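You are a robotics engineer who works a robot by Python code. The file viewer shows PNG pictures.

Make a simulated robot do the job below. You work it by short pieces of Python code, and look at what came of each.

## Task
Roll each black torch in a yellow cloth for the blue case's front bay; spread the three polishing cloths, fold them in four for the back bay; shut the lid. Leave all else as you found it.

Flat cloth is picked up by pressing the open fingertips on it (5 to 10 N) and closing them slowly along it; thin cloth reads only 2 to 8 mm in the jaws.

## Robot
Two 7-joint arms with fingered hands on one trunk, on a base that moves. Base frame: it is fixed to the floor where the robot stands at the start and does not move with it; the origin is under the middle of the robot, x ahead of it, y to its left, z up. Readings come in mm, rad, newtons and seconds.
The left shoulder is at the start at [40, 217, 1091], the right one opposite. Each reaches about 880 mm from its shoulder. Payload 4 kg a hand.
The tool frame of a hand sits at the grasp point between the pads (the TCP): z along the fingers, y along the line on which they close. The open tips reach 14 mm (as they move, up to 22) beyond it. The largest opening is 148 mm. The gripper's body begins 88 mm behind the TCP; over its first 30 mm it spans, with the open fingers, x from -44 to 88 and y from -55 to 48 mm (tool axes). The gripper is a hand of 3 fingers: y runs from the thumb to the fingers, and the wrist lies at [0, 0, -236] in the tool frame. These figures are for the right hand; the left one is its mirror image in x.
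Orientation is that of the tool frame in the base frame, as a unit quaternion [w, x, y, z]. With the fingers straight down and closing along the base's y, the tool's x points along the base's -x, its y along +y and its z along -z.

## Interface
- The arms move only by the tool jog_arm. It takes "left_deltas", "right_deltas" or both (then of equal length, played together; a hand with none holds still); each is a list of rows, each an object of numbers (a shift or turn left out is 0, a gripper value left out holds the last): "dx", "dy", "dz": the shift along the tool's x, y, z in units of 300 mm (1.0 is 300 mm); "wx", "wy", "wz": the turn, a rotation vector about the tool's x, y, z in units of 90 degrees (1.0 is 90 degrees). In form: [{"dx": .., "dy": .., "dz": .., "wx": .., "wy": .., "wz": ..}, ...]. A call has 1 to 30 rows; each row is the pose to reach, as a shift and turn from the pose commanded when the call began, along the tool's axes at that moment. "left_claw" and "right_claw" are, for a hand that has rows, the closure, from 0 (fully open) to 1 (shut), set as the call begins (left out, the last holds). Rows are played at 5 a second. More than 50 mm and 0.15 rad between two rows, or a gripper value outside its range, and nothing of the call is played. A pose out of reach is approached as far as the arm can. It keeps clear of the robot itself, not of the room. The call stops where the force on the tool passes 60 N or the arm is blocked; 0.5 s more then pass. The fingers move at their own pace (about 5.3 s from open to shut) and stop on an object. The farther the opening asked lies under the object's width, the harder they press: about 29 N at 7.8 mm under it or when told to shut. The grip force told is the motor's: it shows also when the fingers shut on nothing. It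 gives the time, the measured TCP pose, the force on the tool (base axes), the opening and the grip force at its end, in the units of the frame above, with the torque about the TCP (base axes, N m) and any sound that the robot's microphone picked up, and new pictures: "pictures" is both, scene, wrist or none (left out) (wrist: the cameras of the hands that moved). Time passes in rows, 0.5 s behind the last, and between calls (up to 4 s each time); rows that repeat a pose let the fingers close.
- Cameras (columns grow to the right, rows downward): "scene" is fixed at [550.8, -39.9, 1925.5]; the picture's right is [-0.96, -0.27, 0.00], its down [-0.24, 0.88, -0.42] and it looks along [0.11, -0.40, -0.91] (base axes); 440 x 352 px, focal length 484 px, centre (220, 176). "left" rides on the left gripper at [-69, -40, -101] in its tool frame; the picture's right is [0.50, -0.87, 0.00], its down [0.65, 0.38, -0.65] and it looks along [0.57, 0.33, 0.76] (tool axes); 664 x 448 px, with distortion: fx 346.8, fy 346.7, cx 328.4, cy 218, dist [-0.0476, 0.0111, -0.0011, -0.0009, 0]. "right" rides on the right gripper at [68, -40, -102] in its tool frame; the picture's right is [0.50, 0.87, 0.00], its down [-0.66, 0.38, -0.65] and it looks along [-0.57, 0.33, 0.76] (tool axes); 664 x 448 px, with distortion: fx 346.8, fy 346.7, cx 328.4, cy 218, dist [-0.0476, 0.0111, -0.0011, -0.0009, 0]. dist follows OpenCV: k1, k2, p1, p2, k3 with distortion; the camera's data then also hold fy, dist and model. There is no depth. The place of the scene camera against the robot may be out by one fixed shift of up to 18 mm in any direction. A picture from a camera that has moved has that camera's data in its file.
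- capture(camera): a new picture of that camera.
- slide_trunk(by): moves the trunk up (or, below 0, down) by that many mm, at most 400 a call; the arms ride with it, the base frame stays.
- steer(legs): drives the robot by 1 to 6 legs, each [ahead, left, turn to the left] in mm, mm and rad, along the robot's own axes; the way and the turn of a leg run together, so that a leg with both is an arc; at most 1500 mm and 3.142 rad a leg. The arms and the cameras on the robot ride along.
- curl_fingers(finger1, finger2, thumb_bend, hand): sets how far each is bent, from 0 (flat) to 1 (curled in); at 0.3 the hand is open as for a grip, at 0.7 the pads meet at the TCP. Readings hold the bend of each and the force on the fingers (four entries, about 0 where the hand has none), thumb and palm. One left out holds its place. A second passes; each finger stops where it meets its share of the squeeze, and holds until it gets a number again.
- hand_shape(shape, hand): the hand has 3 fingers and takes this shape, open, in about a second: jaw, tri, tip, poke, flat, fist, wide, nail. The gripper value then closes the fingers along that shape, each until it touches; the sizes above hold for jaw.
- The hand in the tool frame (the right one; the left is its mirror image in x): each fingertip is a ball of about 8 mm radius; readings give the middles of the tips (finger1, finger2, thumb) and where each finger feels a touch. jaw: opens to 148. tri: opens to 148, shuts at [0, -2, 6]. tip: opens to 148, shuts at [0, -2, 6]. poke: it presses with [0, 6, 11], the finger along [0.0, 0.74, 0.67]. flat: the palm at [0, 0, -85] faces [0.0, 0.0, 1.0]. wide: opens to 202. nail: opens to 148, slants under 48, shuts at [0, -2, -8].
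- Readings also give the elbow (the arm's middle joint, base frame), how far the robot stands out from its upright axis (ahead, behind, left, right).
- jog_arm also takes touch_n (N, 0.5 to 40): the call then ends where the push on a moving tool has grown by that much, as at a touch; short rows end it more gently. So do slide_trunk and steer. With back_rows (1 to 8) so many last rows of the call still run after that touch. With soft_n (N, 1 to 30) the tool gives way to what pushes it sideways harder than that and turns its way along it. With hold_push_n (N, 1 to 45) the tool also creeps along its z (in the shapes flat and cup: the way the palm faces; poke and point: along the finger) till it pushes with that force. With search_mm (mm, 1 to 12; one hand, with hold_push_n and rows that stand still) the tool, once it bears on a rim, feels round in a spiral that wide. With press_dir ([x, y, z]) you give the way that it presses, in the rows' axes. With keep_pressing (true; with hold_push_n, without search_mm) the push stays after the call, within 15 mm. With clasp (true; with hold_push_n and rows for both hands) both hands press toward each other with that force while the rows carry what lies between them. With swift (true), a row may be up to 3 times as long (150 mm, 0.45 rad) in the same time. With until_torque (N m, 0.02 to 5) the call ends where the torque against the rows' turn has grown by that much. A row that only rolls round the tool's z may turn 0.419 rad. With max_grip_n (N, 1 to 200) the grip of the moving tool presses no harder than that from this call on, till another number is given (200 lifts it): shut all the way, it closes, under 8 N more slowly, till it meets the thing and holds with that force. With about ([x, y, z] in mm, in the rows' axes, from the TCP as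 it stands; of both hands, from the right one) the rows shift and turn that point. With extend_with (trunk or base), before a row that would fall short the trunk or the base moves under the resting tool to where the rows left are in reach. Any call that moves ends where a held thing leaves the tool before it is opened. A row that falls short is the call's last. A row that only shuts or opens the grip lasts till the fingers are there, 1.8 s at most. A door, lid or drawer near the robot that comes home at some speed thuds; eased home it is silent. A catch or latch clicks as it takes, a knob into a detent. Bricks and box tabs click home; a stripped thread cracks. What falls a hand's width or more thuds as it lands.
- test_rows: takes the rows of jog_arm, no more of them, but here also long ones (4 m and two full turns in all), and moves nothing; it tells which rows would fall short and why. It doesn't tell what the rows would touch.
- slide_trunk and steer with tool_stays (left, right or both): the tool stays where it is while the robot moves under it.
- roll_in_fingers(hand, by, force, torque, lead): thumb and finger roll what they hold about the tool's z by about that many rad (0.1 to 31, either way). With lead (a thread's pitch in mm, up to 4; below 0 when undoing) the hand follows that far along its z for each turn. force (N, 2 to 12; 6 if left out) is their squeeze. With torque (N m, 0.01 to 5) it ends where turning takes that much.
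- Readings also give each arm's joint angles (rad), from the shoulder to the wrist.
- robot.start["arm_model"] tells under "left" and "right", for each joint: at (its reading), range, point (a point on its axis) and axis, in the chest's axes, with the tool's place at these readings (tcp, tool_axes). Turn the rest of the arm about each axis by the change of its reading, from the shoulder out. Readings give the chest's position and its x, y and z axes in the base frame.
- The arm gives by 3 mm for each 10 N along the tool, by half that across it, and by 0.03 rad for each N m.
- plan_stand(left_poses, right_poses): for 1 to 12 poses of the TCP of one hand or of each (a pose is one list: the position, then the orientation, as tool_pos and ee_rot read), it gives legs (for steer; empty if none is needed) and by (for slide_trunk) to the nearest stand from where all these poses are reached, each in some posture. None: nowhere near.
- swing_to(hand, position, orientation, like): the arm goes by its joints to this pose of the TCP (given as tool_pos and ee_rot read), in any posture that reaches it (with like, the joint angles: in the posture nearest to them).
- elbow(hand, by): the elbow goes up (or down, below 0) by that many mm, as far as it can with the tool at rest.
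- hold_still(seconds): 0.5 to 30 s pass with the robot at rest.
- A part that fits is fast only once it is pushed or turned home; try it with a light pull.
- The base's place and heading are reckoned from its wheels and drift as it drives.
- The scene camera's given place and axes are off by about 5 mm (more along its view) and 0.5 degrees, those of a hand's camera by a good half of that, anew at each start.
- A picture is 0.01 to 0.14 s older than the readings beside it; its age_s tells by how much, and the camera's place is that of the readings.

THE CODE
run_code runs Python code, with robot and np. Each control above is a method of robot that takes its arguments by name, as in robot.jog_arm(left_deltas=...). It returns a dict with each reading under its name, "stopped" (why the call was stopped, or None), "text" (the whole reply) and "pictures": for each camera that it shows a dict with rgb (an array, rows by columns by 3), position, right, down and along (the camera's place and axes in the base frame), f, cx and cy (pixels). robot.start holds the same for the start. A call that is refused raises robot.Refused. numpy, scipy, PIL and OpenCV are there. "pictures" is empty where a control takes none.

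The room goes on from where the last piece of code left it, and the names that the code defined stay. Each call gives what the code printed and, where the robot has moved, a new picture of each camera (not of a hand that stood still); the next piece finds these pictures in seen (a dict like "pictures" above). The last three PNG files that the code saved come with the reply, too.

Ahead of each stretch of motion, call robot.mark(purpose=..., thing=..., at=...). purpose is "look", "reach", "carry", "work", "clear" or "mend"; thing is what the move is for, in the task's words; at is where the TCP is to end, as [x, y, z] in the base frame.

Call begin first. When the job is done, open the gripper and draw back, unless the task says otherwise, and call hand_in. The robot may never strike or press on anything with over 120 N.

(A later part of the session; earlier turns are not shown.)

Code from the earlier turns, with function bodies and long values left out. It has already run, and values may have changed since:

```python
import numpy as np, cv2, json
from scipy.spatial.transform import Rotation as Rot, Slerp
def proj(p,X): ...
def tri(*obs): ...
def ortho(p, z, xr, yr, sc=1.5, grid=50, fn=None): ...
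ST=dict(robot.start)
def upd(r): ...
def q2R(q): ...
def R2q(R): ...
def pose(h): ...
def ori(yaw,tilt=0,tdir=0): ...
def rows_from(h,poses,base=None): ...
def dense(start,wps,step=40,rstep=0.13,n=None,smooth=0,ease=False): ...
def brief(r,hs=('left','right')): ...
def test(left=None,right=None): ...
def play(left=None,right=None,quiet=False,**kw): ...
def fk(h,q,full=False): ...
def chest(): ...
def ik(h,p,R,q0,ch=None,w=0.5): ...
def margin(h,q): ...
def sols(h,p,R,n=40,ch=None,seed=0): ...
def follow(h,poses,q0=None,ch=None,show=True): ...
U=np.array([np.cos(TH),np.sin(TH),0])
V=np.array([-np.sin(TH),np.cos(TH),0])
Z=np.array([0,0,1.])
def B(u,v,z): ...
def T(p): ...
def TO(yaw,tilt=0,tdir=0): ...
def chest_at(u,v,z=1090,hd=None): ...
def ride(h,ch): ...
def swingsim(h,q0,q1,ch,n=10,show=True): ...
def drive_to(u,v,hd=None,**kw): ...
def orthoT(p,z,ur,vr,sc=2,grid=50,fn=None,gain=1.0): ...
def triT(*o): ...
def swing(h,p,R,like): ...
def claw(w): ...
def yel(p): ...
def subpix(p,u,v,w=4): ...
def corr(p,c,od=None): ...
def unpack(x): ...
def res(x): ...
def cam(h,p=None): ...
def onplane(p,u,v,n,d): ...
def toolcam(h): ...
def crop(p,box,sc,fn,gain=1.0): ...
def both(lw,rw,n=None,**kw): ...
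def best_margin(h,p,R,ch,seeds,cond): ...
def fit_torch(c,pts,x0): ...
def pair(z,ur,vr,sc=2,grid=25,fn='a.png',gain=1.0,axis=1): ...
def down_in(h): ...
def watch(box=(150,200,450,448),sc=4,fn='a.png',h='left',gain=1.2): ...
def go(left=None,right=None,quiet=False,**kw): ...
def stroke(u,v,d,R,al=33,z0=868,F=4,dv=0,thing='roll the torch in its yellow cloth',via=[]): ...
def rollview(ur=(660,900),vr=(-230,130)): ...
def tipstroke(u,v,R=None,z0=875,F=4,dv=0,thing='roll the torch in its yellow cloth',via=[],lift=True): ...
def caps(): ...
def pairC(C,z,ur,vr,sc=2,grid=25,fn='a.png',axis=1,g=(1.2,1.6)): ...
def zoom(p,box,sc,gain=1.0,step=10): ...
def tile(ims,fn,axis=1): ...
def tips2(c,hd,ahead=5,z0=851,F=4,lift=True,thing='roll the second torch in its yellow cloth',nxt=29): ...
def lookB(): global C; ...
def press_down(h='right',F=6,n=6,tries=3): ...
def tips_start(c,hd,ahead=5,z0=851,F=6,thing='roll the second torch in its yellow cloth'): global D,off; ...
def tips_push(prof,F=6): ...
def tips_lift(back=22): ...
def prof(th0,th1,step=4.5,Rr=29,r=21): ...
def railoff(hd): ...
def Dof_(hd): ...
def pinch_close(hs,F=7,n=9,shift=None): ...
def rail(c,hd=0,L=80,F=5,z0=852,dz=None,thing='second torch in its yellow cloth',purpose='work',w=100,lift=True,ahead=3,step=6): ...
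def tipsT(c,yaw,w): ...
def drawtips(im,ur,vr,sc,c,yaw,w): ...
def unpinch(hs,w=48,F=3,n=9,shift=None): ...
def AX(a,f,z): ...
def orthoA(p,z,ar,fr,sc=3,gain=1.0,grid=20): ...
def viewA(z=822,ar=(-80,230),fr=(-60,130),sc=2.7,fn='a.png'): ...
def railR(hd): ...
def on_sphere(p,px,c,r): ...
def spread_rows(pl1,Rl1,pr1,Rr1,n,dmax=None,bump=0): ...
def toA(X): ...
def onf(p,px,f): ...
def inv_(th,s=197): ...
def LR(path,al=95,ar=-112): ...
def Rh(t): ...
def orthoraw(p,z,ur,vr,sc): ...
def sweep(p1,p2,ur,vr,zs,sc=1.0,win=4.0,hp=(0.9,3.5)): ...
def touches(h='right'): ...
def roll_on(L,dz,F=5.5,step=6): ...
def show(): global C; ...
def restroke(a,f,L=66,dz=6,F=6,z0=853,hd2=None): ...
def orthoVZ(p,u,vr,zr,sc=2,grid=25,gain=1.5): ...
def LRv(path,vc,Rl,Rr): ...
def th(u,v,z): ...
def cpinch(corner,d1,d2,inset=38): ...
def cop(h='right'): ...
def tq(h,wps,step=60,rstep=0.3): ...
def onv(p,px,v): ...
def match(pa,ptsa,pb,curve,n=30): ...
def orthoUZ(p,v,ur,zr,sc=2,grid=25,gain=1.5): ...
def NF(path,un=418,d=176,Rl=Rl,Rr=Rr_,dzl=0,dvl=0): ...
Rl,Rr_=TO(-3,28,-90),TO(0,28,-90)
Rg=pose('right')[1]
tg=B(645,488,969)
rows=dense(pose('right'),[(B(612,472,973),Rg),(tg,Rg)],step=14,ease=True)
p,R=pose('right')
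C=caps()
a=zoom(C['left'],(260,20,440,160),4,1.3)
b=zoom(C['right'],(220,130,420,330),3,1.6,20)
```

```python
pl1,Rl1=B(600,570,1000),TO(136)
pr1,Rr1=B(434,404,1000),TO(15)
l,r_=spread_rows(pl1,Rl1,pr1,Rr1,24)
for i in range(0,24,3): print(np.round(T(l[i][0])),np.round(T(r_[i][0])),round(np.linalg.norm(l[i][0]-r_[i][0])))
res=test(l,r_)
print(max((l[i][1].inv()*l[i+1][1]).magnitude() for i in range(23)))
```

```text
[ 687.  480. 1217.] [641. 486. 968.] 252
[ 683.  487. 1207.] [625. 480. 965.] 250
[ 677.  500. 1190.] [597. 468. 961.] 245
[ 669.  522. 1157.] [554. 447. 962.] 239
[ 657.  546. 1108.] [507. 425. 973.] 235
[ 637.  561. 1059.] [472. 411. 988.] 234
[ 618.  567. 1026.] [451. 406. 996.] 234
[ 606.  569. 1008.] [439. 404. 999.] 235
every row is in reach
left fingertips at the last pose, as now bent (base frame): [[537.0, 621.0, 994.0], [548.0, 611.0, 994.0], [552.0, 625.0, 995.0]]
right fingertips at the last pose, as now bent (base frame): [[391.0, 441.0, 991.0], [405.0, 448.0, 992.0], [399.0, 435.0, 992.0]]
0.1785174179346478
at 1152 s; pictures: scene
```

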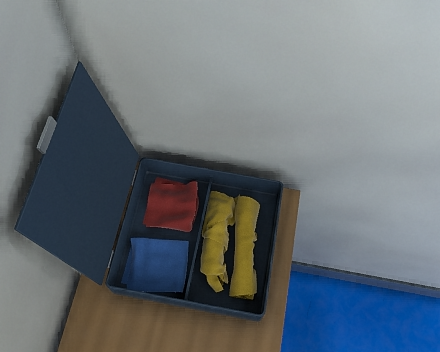

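```python
l,r_=spread_rows(pl1,Rl1,pr1,Rr1,30)
robot.mark(purpose='work',thing='white polishing cloth (spread)',at=[float(x) for x in pl1])
if 'every row' in test(l,r_)['text']:
    r=go(l,r_)
C=caps()
tile([np.clip(C['left']['rgb']*1.2,0,255).astype(np.uint8),np.clip(C['right']['rgb']*1.3,0,255).astype(np.uint8)],'a.png')
```

```text
every row is in reach
left fingertips at the last pose, as now bent (base frame): [[537.0, 621.0, 994.0], [548.0, 611.0, 994.0], [552.0, 625.0, 995.0]]
right fingertips at the last pose, as now bent (base frame): [[391.0, 441.0, 991.0], [405.0, 448.0, 992.0], [399.0, 435.0, 992.0]]
t 1158.9 stopped None
left pos [546.6 619.4 999.6] z [-0.01, -0.0, -1.0] y [-0.63, -0.78, 0.01] F [-0.4, -0.1, -0.2] w 1.3 gf 28.7 ff [0.1, 0.1, 0.1, 0.0, 0.1, 0.0] q [1.497, 0.693, -1.332, 1.817, -2.363, 2.211, 1.141] elb [377.0, 837.0, 1184.0]
right pos [397.6 438.5 999.1] z [0.01, -0.0, -1.0] y [-0.34, 0.94, -0.01] F [0.3, -0.1, 0.4] w 0.0 gf 15.2 ff [0.0, 0.1, 0.0, 0.1, 0.0, 0.0] q [1.48, 0.117, -1.342, 2.124, 2.424, -2.278, 0.99] elb [497.0, 187.0, 1172.0]
  > left joints allow a turn about the tool's z of: [4.363, -2.269]
  > right joints allow a turn about the tool's z of: [3.491, -4.363]
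at 1159 s; pictures: scene, right, left, a.png
```

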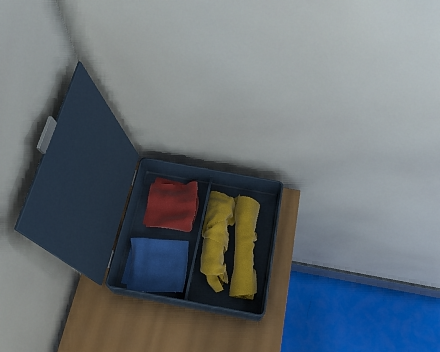

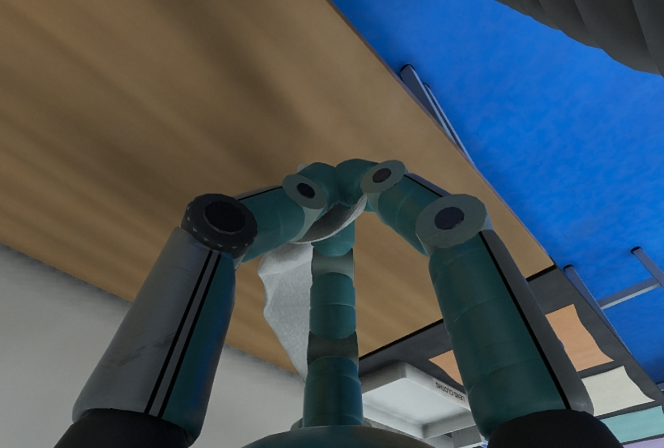

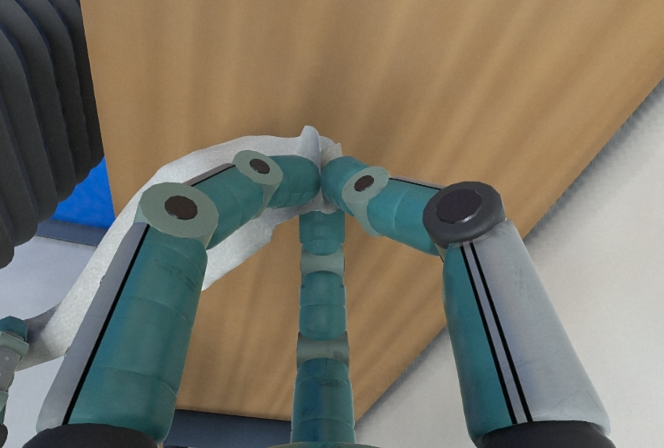

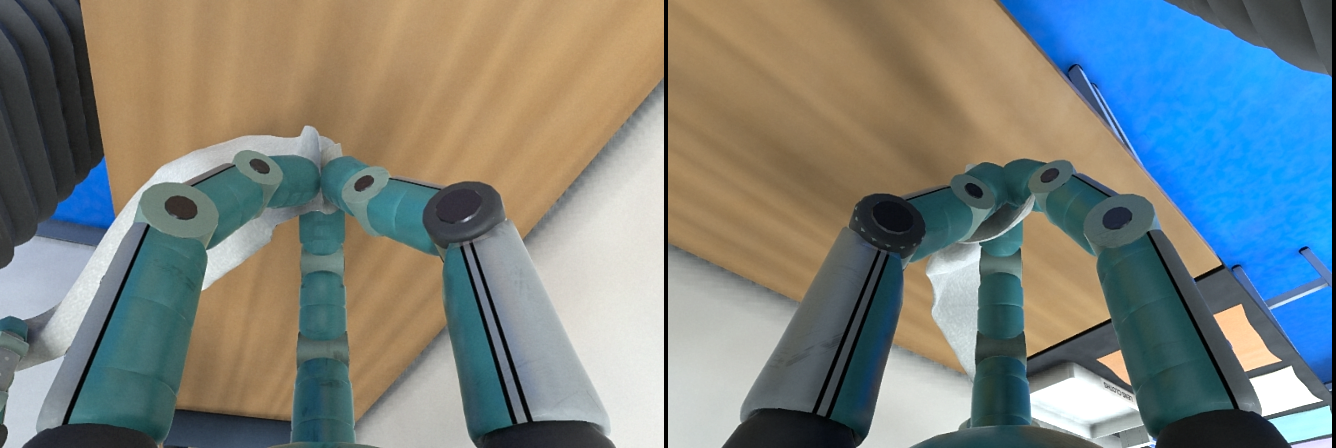

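```python
def orthoP(p,a,b,sr,zr,sc=2,grid=25,gain=1.3,off=0):
    a=np.array(a,float);b=np.array(b,float);d=(b-a)/np.linalg.norm(b-a);n=np.array([-d[1],d[0]]);a=a+n*off
    H=int((zr[1]-zr[0])*sc);W=int((sr[1]-sr[0])*sc);vv,uu=np.mgrid[0:H,0:W];s=sr[0]+uu.ravel()/sc
    X=np.outer(zr[1]-vv.ravel()/sc,Z)+np.outer(a[0]+s*d[0],U)+np.outer(a[1]+s*d[1],V)
    m=proj(p,X).astype(np.float32)
    im=np.ascontiguousarray(np.clip(cv2.remap(p['rgb'],m[:,0].reshape(H,W),m[:,1].reshape(H,W),cv2.INTER_CUBIC)*gain,0,255).astype(np.uint8));ov=im.copy()
    for z in range(int(np.ceil(zr[0]/grid))*grid,int(zr[1])+1,grid): cv2.line(ov,(0,int((zr[1]-z)*sc)),(W,int((zr[1]-z)*sc)),(255,255,255),1)
    for y in range(int(np.ceil(sr[0]/grid))*grid,int(sr[1])+1,grid): cv2.line(ov,(int((y-sr[0])*sc),0),(int((y-sr[0])*sc),H),(255,255,255),1)
    im=cv2.addWeighted(ov,.25,im,.75,0)
    for z in range(int(np.ceil(zr[0]/grid))*grid,int(zr[1])+1,grid): cv2.putText(im,str(z),(2,int((zr[1]-z)*sc)-2),0,.4,(0,255,255),1)
    for y in range(int(np.ceil(sr[0]/grid))*grid,int(sr[1])+1,grid): cv2.putText(im,str(y),(int((y-sr[0])*sc)+2,12),0,.4,(0,255,255),1)
    return im
pl,pr=T(pose('left')[0]),T(pose('right')[0])
tile([orthoP(C['left'],pl[:2],pr[:2],(-40,280),(800,1040),2,25,1.1),orthoP(C['right'],pl[:2],pr[:2],(-40,280),(800,1040),2,25,1.3)],'a.png')
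tile([zoom(C['left'],(0,100,360,400),2.4,1.0,20),zoom(C['right'],(230,140,400,400),2.8,1.4,20)],'b.png')
print(T(C['left']['position']),T(C['right']['position']))
```

```text
[ 577.1  646.6 1099.6] [ 376.2  345.2 1101.6]
at 1159 s; pictures: a.png, b.png
```

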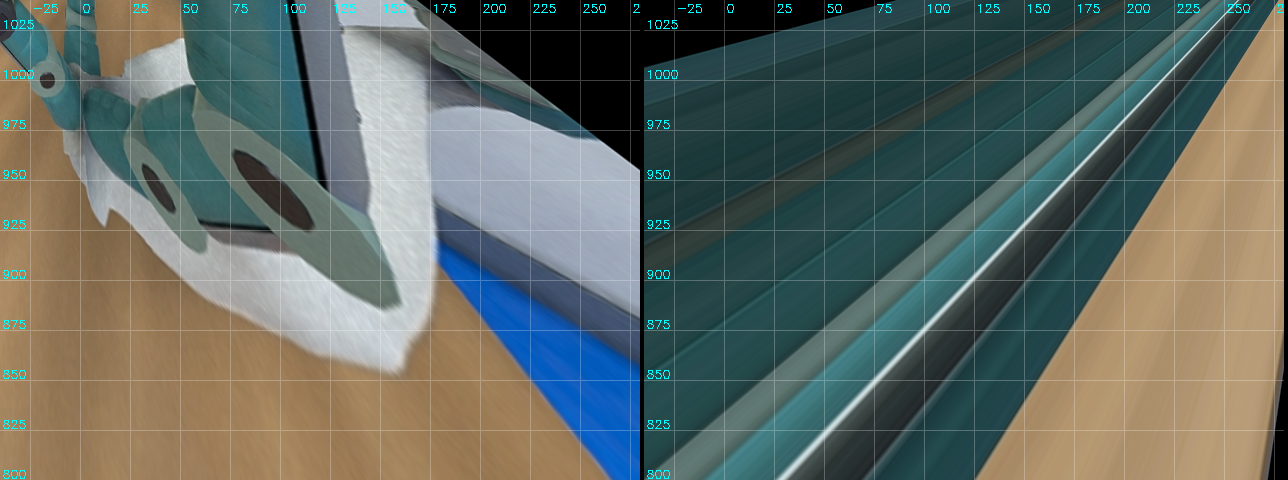

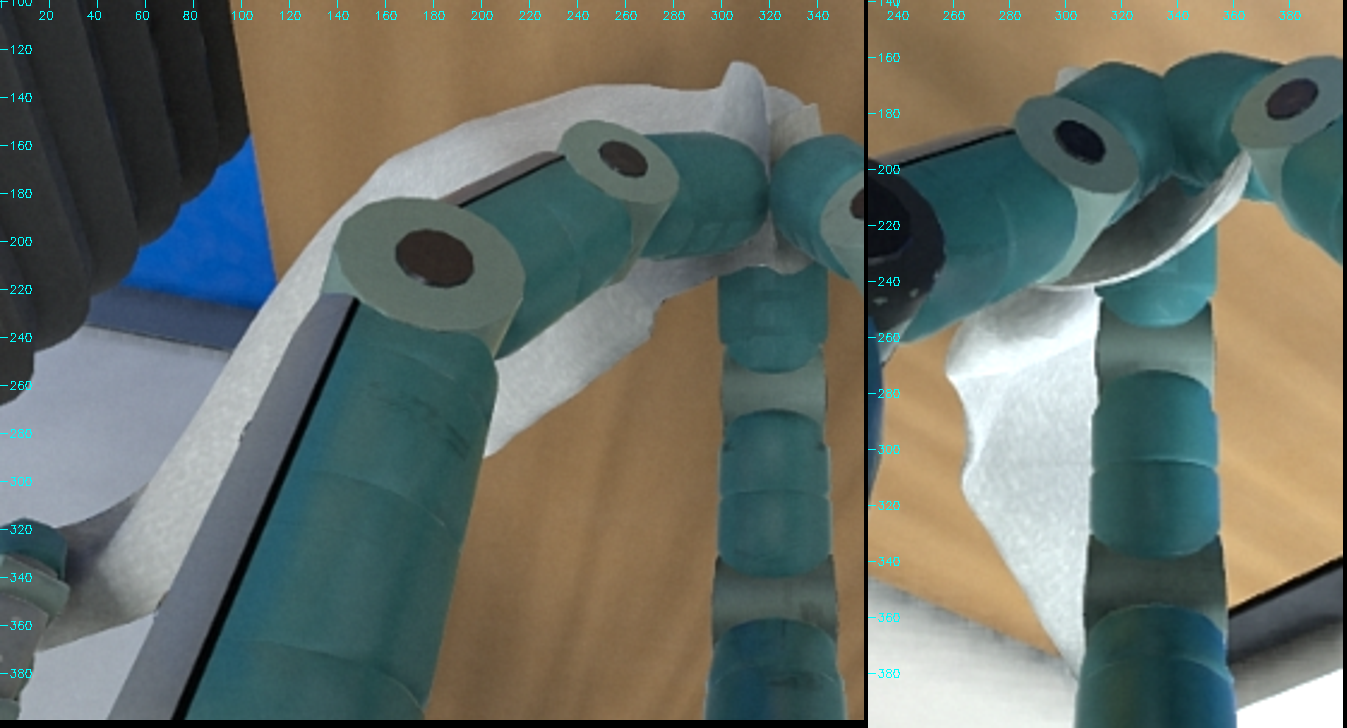

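```python
m0=(pl[:2]+pr[:2])/2;dd=np.array([.7071,.7071]);nn=np.array([.7071,-.7071])
path=[(-4,975,244),(6,952,248),(36,916,249),(76,879,249),(116,848,249),(148,831,249),(168,828,249)]
lw=[(B(*(m0+nn*s+dd*d/2),z),Rl1) for s,z,d in path];rw=[(B(*(m0+nn*s-dd*d/2),z),Rr1) for s,z,d in path]
l,r_=both(lw,rw,step=16,smooth=1,ease=True)
print(len(l),T(l[-1][0]),T(r_[-1][0]))
robot.mark(purpose='work',thing='white polishing cloth (spread)',at=[float(x) for x in l[-1][0]])
if 'every row' in test(l,r_)['text']:
    r=go(l,r_)
C=caps()
pairC(C,803,(440,800),(220,600),1.7,25,'a.png',g=(1.1,1.3))
```

```text
19 [722.1 456.2 828. ] [546.1 280.1 828. ]
every row is in reach
left fingertips at the last pose, as now bent (base frame): [[672.0, 517.0, 823.0], [684.0, 508.0, 822.0], [686.0, 522.0, 822.0]]
right fingertips at the last pose, as now bent (base frame): [[512.0, 329.0, 819.0], [527.0, 335.0, 819.0], [521.0, 323.0, 820.0]]
t 1164.4 stopped None
left pos [682.  516.2 828. ] z [-0.0, 0.01, -1.0] y [-0.63, -0.78, -0.0] F [-0.6, 0.3, 0.4] w 1.3 gf 28.8 ff [0.1, 0.0, 0.0, 0.0, 0.1, 0.1] q [1.264, 0.169, -1.363, 0.941, -2.492, 1.833, 0.979] elb [442.0, 663.0, 1093.0]
right pos [520.1 326.8 827.4] z [-0.0, 0.0, -1.0] y [-0.34, 0.94, 0.0] F [-0.1, -0.1, 0.4] w 0.0 gf 14.7 ff [0.1, 0.0, 0.0, 0.0, 0.0, 0.1] q [0.883, 0.4, -1.058, 1.874, 1.95, -2.452, 0.319] elb [417.0, 76.0, 989.0]
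  > left joints allow a turn about the tool's z of: [4.014, -2.094]
  > right joints allow a turn about the tool's z of: [2.793, -3.491]
at 1164 s; pictures: scene, right, left, a.png
```

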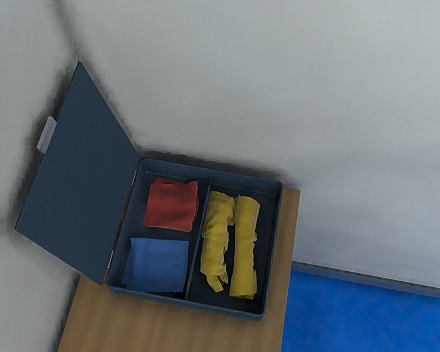

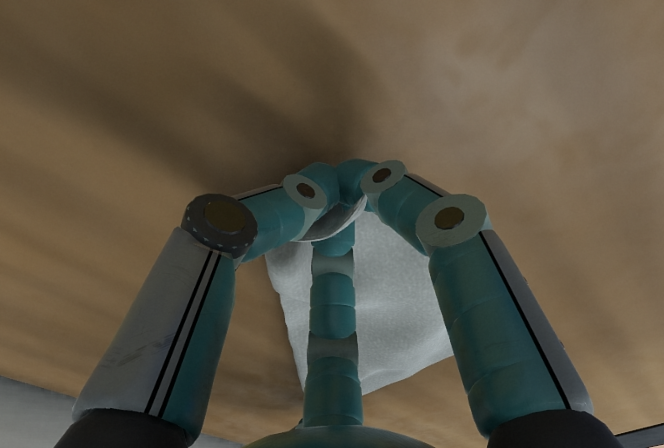

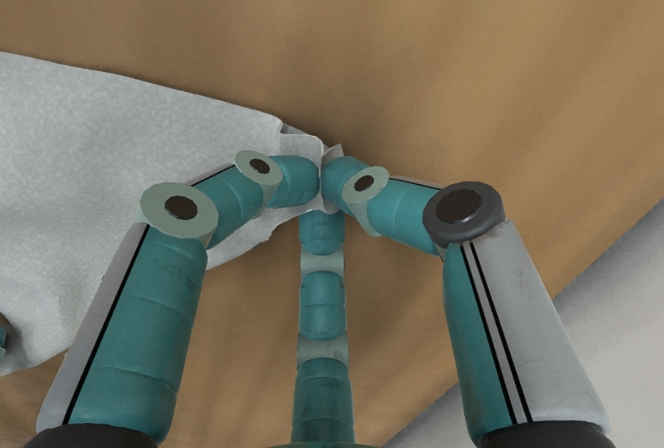

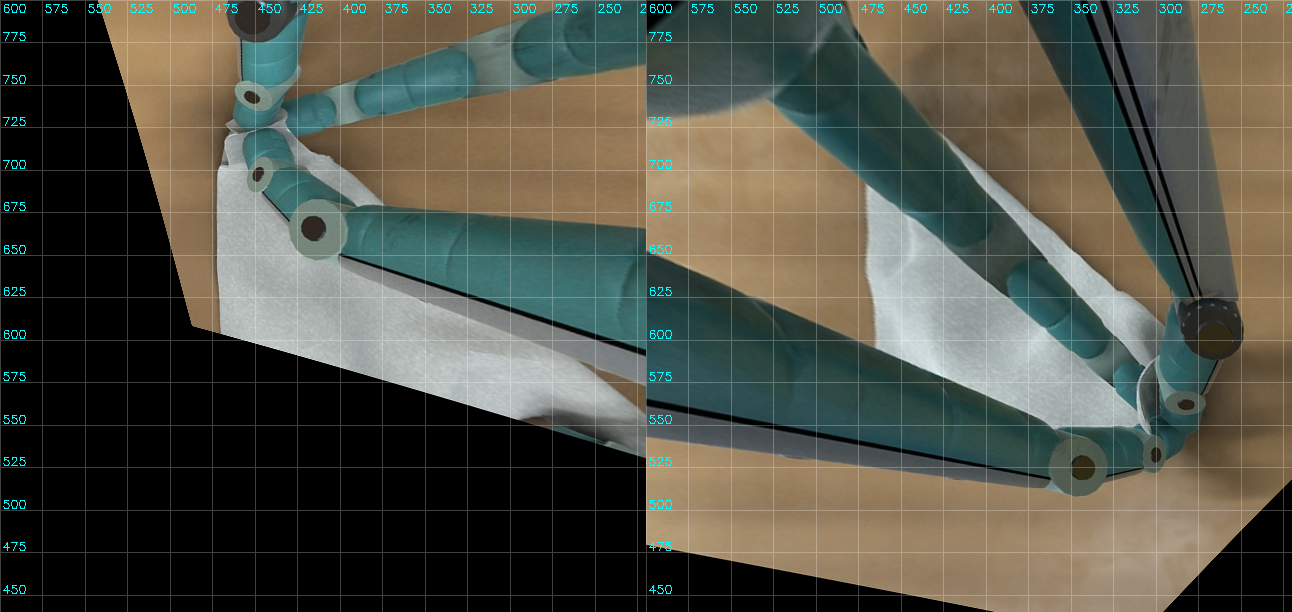

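```python
def yawof(R):
    y=T(R.apply([0,1,0]));return round(np.degrees(np.arctan2(y[1],y[0]))-90,1)
print(yawof(Rl),yawof(Rr_))
print(cpinch((535,468),0,-90))
for yw in(-15,105):
    print(yw,tq('right',[(B(546,280,860),TO(15)),(B(562,441,880),TO(yw)),(B(562,441,818),TO(yw))]))
print(T(ST['right_elbow']),T(ST['left_elbow']),ST['chest position'])
```

```text
-3.4 0.0
(array([561.9, 441.1]), [225, -15, 105])
-15 every row is in reach
105 every row is in reach
[421.9  40.3 989. ] [ 496.7  623.1 1093. ] [79.8, 383.3, 1197.1]
at 1164 s; pictures: scene
```

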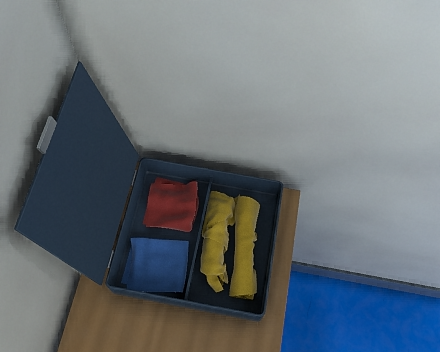

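```python
p,R=pose('right');t=T(p)
tg=B(558,436,878)
robot.mark(purpose='reach',thing='white polishing cloth, apex corner',at=[float(x) for x in B(562,441,816)])
rows=[(B(t[0],t[1],828),R),(B(t[0],t[1],829),R),(B(t[0]-1,t[1]-1,832),R),(B(t[0]-3,t[1]-3,839),R)]
rows+=dense(rows[-1],[(B(t[0]-6,t[1]-4,862),R),(B(542,305,884),TO(10)),(B(552,390,886),TO(-8)),(tg,TO(-15))],step=24,smooth=1)
if 'every row' in test(right=rows)['text']:
    r=go(right=rows,right_claw=claw(44))
C=caps()
pairC(C,803,(460,780),(240,560),2,25,'a.png',g=(1.1,1.3))
```

```text
every row is in reach
right fingertips at the last pose, as now bent (base frame): [[514.0, 487.0, 870.0], [530.0, 485.0, 870.0], [518.0, 478.0, 871.0]]
t 1168.1 stopped None
right pos [519.  482.6 878. ] z [0.0, 0.0, -1.0] y [0.18, 0.98, 0.0] F [-0.4, -0.1, 0.3] w 43.7 gf 0.0 ff [0.0, 0.0, 0.0, 0.1, 0.0, 0.1] q [1.155, 0.042, -1.276, 1.581, 1.983, -2.304, 0.953] elb [468.0, 212.0, 1058.0]
  > right joints allow a turn about the tool's z of: [2.269, -4.189]
at 1168 s; pictures: scene, right, a.png
```

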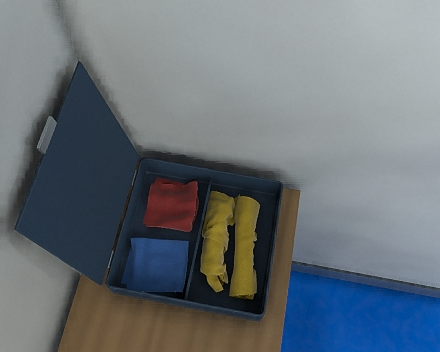

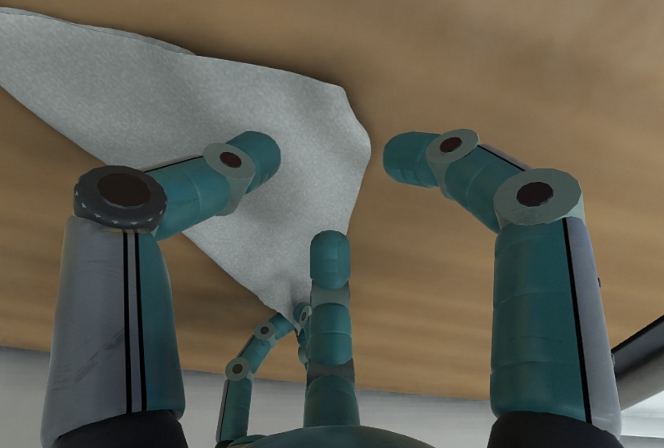

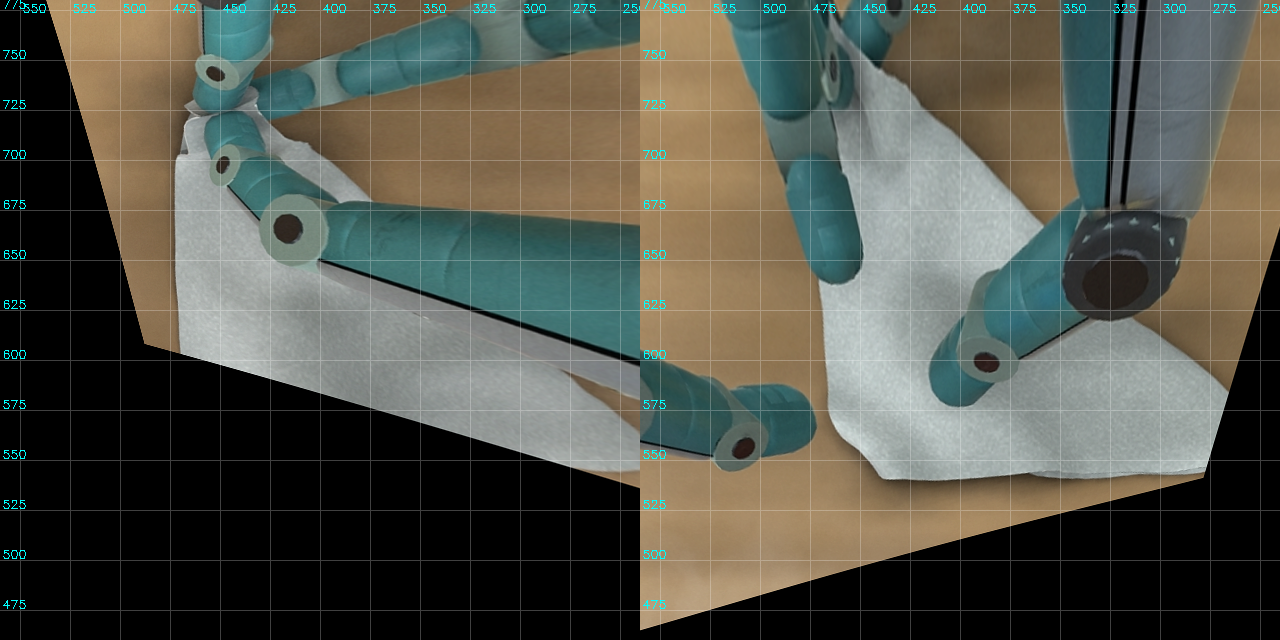

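```python
tile([zoom(C['right'],(250,40,410,240),4.2,1.5,20),zoom(C['right'],(0,0,260,130),2.6,1.5,20)],'a.png')
```

```text
at 1168 s; pictures: a.png
```

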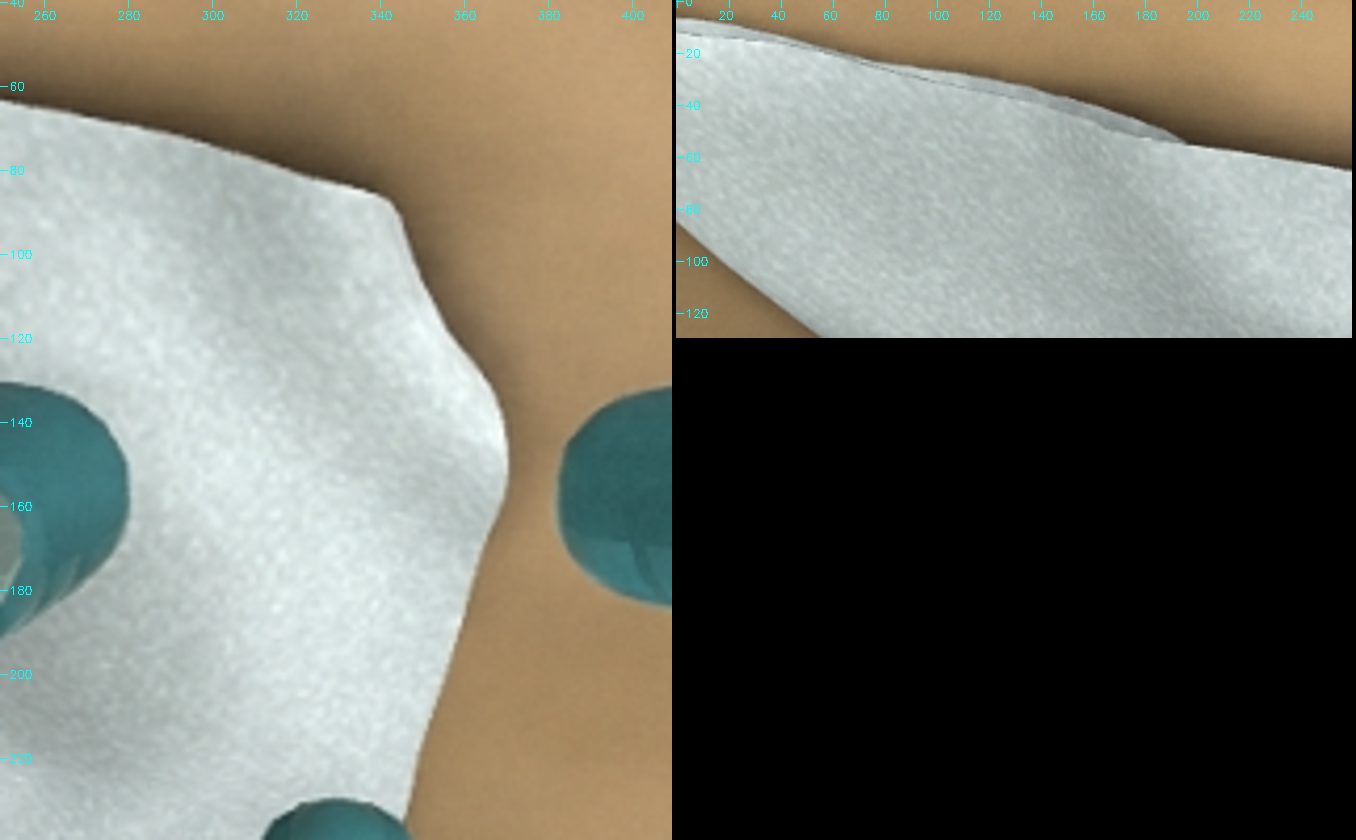

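```python
Rt=TO(-15,25,135)
tg=B(567.7,435.3,827)
robot.mark(purpose='mend',thing='white polishing cloth, tucked corner',at=[float(x) for x in B(597,406,824)])
rows=dense(pose('right'),[(B(566,436,850),Rt),(tg,Rt)],step=14,ease=True)
if 'every row' in test(right=rows)['text']:
    r=go(right=rows)
    r=press_down('right',F=3,n=5)
    print(T(pose('right')[0]),ST['right_ft_force'],[np.round(T(x)).tolist() for x in ST['right_fingertips']])
C=caps()
pairC(C,803,(460,780),(240,560),2,25,'a.png',g=(1.1,1.3))
```

```text
every row is in reach
right fingertips at the last pose, as now bent (base frame): [[506.0, 500.0, 834.0], [554.0, 493.0, 815.0], [520.0, 454.0, 815.0]]
t 1170.2 stopped None
right pos [528.5 481.4 826.7] z [-0.32, 0.27, -0.91] y [0.21, 0.95, 0.21] F [0.6, 1.5, 1.4] w 43.7 gf 0.1 ff [0.1, 0.1, 0.0, 0.0, 0.0, 0.0] q [0.932, 0.063, -0.96, 1.299, 1.974, -2.173, 0.463] elb [434.0, 197.0, 994.0]
  > right joints allow a turn about the tool's z of: [3.316, -3.665]
[567.3 434.6 822.8] [0.9, 1.0, 1.0] [[28.0, 13.0, 6.0], [-25.0, 17.0, 6.0], [-3.0, -30.0, 6.0]]
at 1173 s; pictures: scene, right, a.png
```

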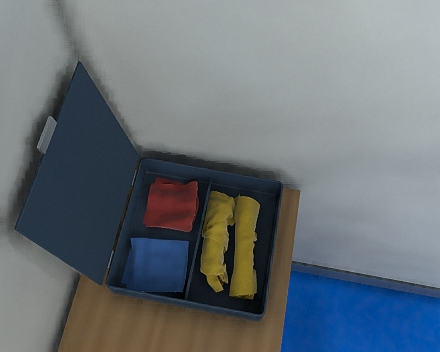

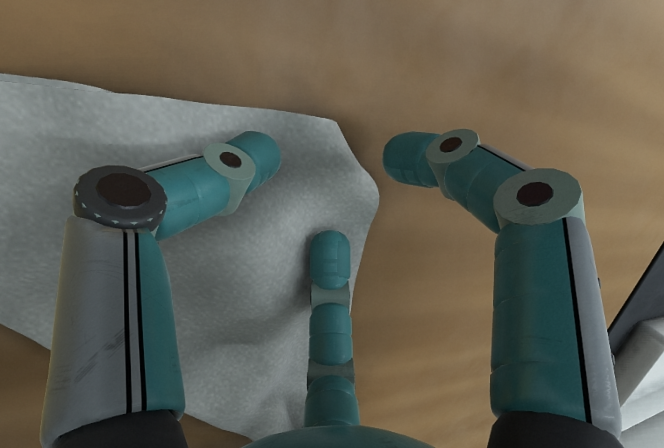

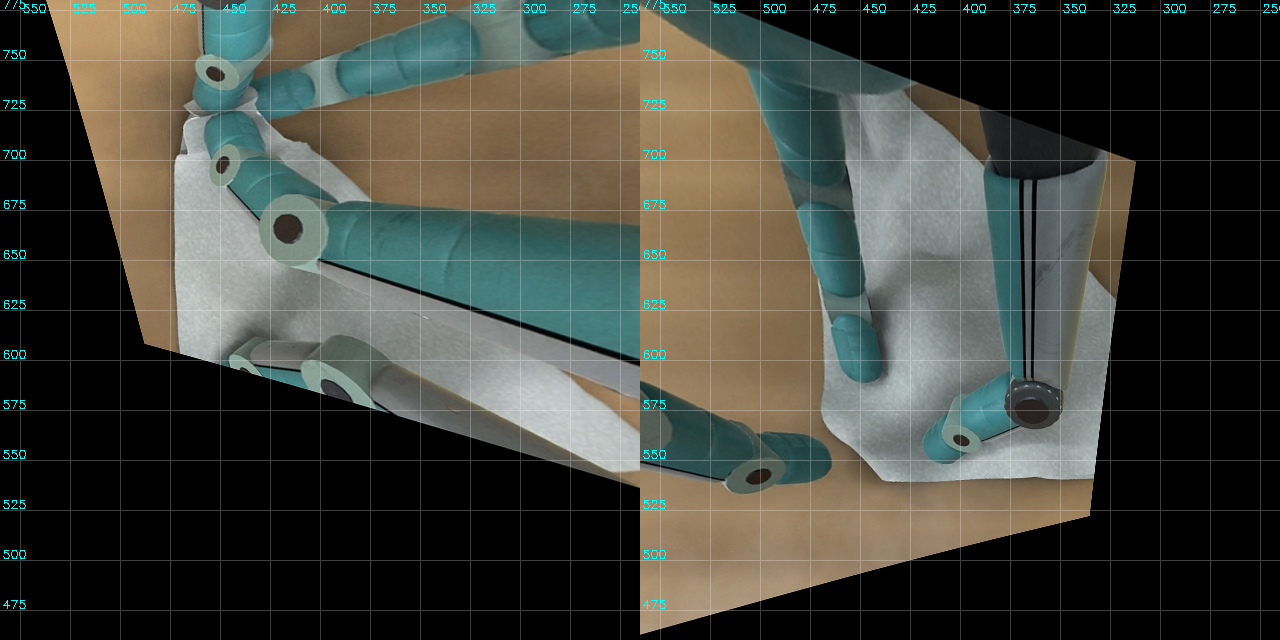

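```python
r=play(right=[pose('right')]*4,hold_push_n=3,press_dir=down_in('right'),quiet=True)
print(T(pose('right')[0]),ST['right_ft_force'],ST['right_finger forces'])
p,R=pose('right');e=B(.7071,-.7071,0)-B(0,0,0)
rows=[(p+e*s,R) for s in(3,8,14,21,28,34,39,42)]
r=play(right=rows,hold_push_n=3,press_dir=down_in('right'),quiet=True)
print(r['stopped'],T(pose('right')[0]),ST['right_ft_force'],ST['right_finger forces'],ST['left_ft_force'])
C=caps()
pairC(C,803,(460,780),(240,560),2,25,'a.png',g=(1.1,1.3))
```

```text
[568.  433.9 821.9] [-0.2, 0.2, 4.5] [0.0, 0.2, 0.0, 0.0, 3.2, 0.0]
None [597.2 404.6 821.9] [0.1, 2.2, 3.6] [0.0, 0.0, 0.0, 0.0, 2.2, 0.1] [-0.8, 0.0, 0.2]
at 1176 s; pictures: scene, right, a.png
```

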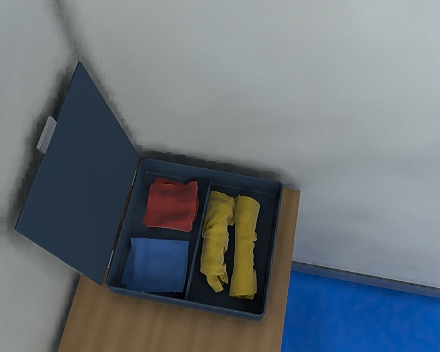

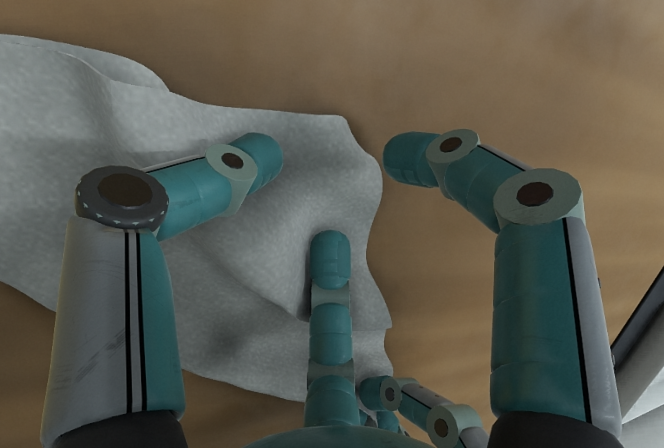

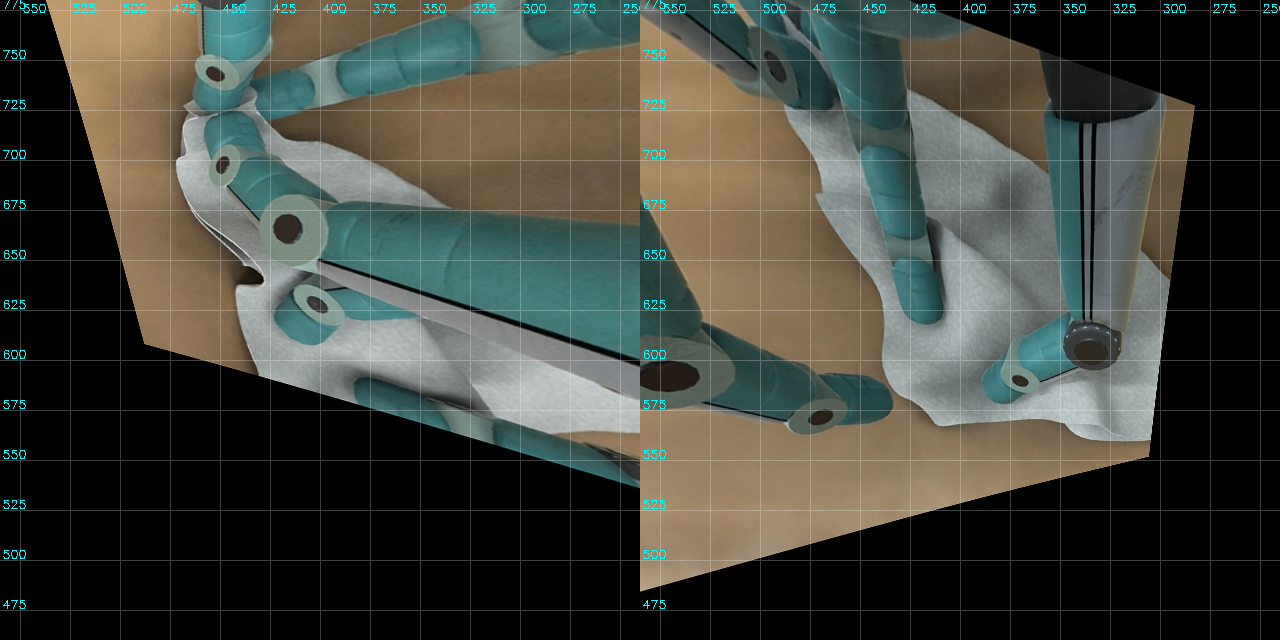

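```python
tile([zoom(C['right'],(260,80,420,360),3,1.9,20),zoom(C['right'],(0,10,300,170),2.8,1.9,20)],'a.png')
tile([zoom(C['left'],(0,40,360,330),3,1.3,20)],'b.png')
```

```text
at 1176 s; pictures: a.png, b.png
```

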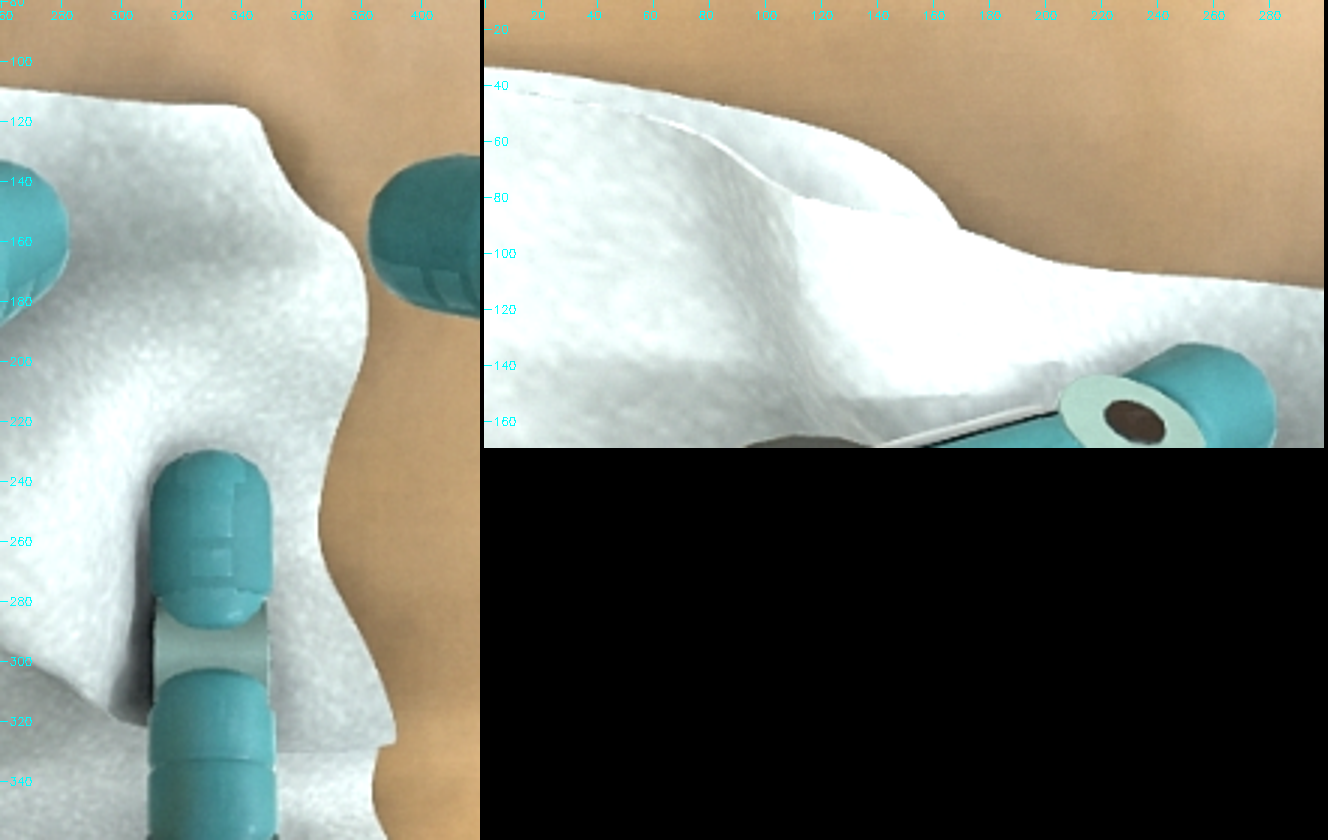

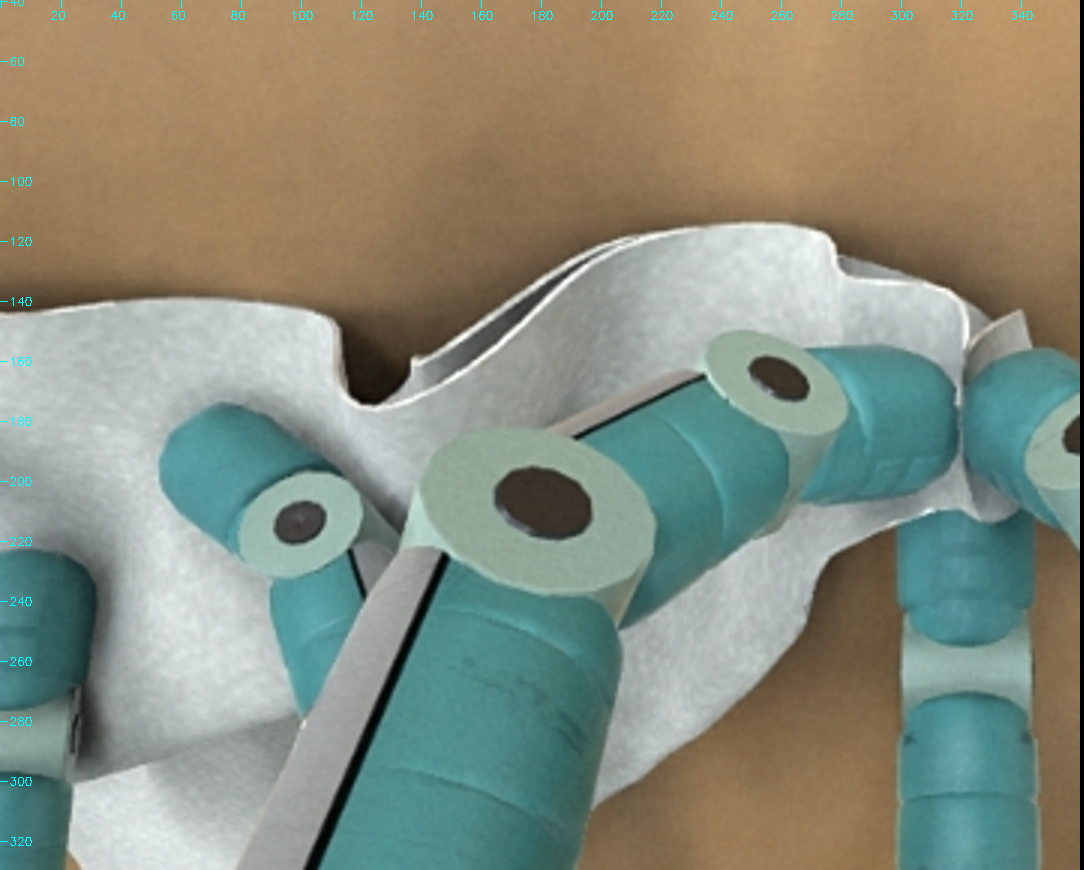

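```python
pr,Rr=pose('right');plf,Rlf=pose('left');tr=T(pr);tl=T(plf)
lw=[(B(tl[0]+44,tl[1]-84,827),TO(136,14,-20))];rw=[(B(tr[0]+20,tr[1]-56,tr[2]),Rr)]
l,r_=both(lw,rw,n=10,ease=True)
robot.mark(purpose='mend',thing='white polishing cloth, tucked corner',at=[float(x) for x in r_[-1][0]])
if 'every row' in test(l,r_)['text']:
    r=go(l,r_)
C=caps()
pairC(C,803,(500,820),(180,500),2,25,'a.png',g=(1.1,1.3))
```

```text
every row is in reach
left fingertips at the last pose, as now bent (base frame): [[725.0, 436.0, 820.0], [737.0, 428.0, 823.0], [739.0, 441.0, 822.0]]
right fingertips at the last pose, as now bent (base frame): [[563.0, 418.0, 828.0], [611.0, 412.0, 809.0], [577.0, 373.0, 809.0]]
t 1179.0 stopped None
left pos [733.1 436.4 826.9] z [0.23, -0.06, -0.97] y [-0.62, -0.78, -0.1] F [0.5, -0.3, 0.2] w 1.3 gf 28.6 ff [0.1, 0.0, 0.0, 0.1, 0.1, 0.0] q [1.257, 0.03, -1.375, 0.848, -2.482, 1.515, 1.187] elb [446.0, 612.0, 1090.0]
right pos [585.7 398.8 822.2] z [-0.32, 0.27, -0.91] y [0.21, 0.95, 0.21] F [1.1, 2.2, 3.4] w 42.9 gf 0.0 ff [0.1, 0.1, 0.0, 0.0, 2.4, 0.0] q [0.976, 0.18, -0.901, 1.161, 2.033, -2.211, 0.258] elb [445.0, 154.0, 1010.0]
  > left joints allow a turn about the tool's z of: [4.363, -1.92]
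  > right joints allow a turn about the tool's z of: [2.967, -3.491]
at 1179 s; pictures: scene, right, left, a.png
```

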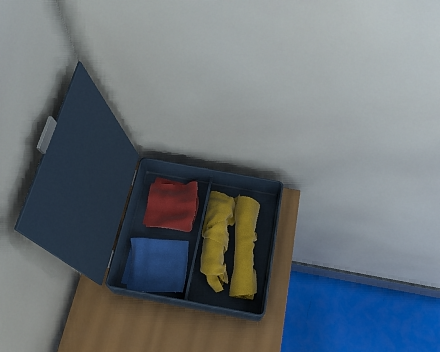

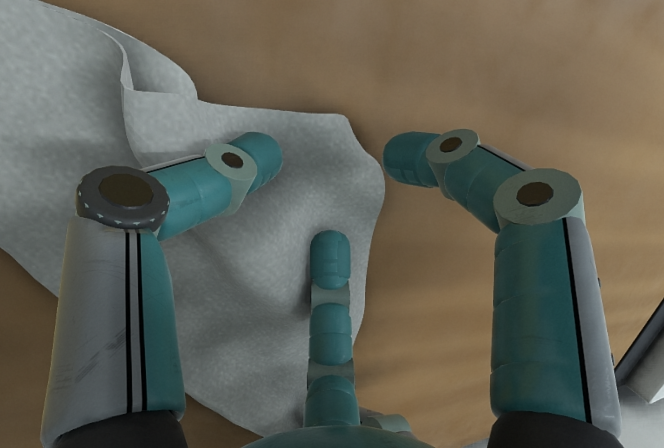

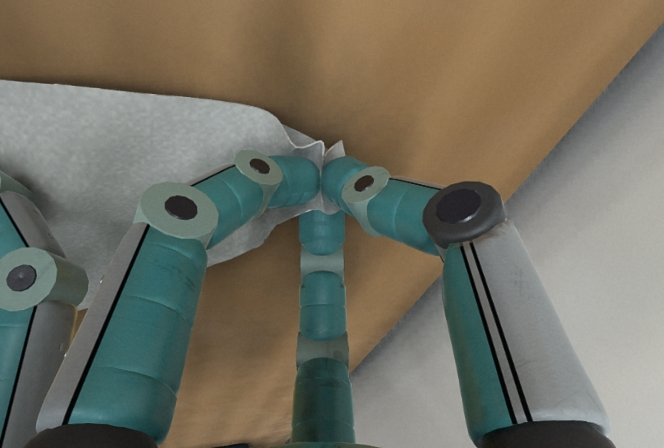

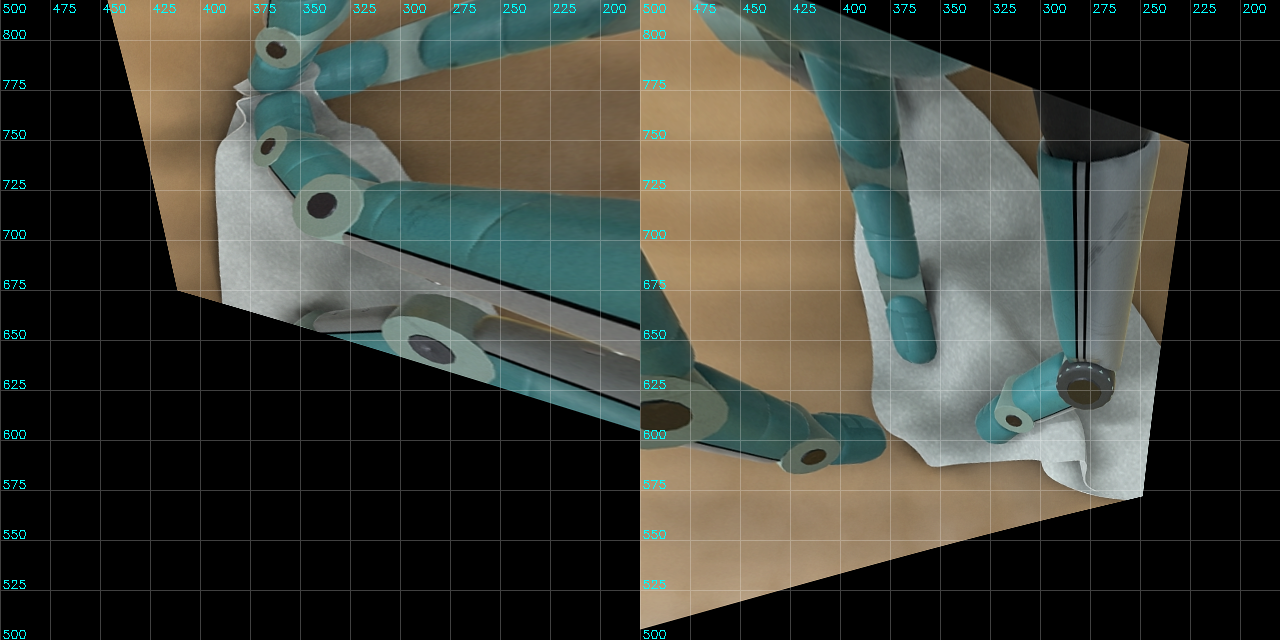

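```python
F2=np.array([-26,15,6.])
pr,Rr=pose('right');tip=pr+Rr.apply(F2);print('finger2',T(tip))
R2=TO(-15,15,160)
rows=[]
sl=Slerp([0,1],Rot.concatenate([Rr,R2]))
for k in(1,2,3,3):
    R=sl(k/3);rows.append((tip-R.apply(F2),R))
robot.mark(purpose='mend',thing='white polishing cloth, tucked corner',at=[float(x) for x in B(402,348,822)])
if 'every row' in test(right=rows)['text']:
    r=play(right=rows,hold_push_n=3,press_dir=down_in('right'),quiet=True)
pr,Rr=pose('right');print(r['stopped'],T(pr),T(pr+Rr.apply(F2)),ST['right_ft_force'],ST['right_finger forces'])
tr=T(pr);tl=T(pose('left')[0])
lw=[(B(tl[0]-110,tl[1],827),TO(136,3,180)),(B(tl[0]-212,tl[1],827),TO(136,12,160))];rw=[(B(tr[0]-110,tr[1],tr[2]),Rr),(B(tr[0]-212,tr[1],tr[2]),Rr)]
n=14;tt=np.arange(1,n+1)/n;tt=tt-0.5*np.sin(2*np.pi*tt)/(2*np.pi)
sl=Slerp([0,.5,1],Rot.concatenate([pose('left')[1],lw[0][1],lw[1][1]]))
l=[(B(tl[0]-214*t,tl[1],827),sl(min(t,1))) for t in tt];r_=[(B(tr[0]-210*t,tr[1],tr[2]),Rr) for t in tt]
res=test(l,r_)
```

```text
finger2 [643.6 358.2 810.4]
right hand would fall short: row 3, 4 (row 3: the arm would meet the other arm; short by 1.0 mm and 0.07 rad; the last pose is in reach with the trunk moved by 50.0 mm; with extend_with the robot looks for a place from which the rows are in reach)
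right fingertips at the last pose, as now bent (base frame): [[561.0, 421.0, 822.0], [611.0, 412.0, 809.0], [578.0, 372.0, 815.0]]
None [617.4 347.6 822.2] [643.6 358.2 810.4] [1.1, 2.2, 3.4] [0.1, 0.1, 0.0, 0.0, 2.4, 0.0]
every row is in reach
left fingertips at the last pose, as now bent (base frame): [[509.0, 419.0, 824.0], [521.0, 410.0, 820.0], [523.0, 424.0, 820.0]]
right fingertips at the last pose, as now bent (base frame): [[353.0, 401.0, 828.0], [401.0, 394.0, 809.0], [368.0, 354.0, 809.0]]
at 1179 s; pictures: scene
```

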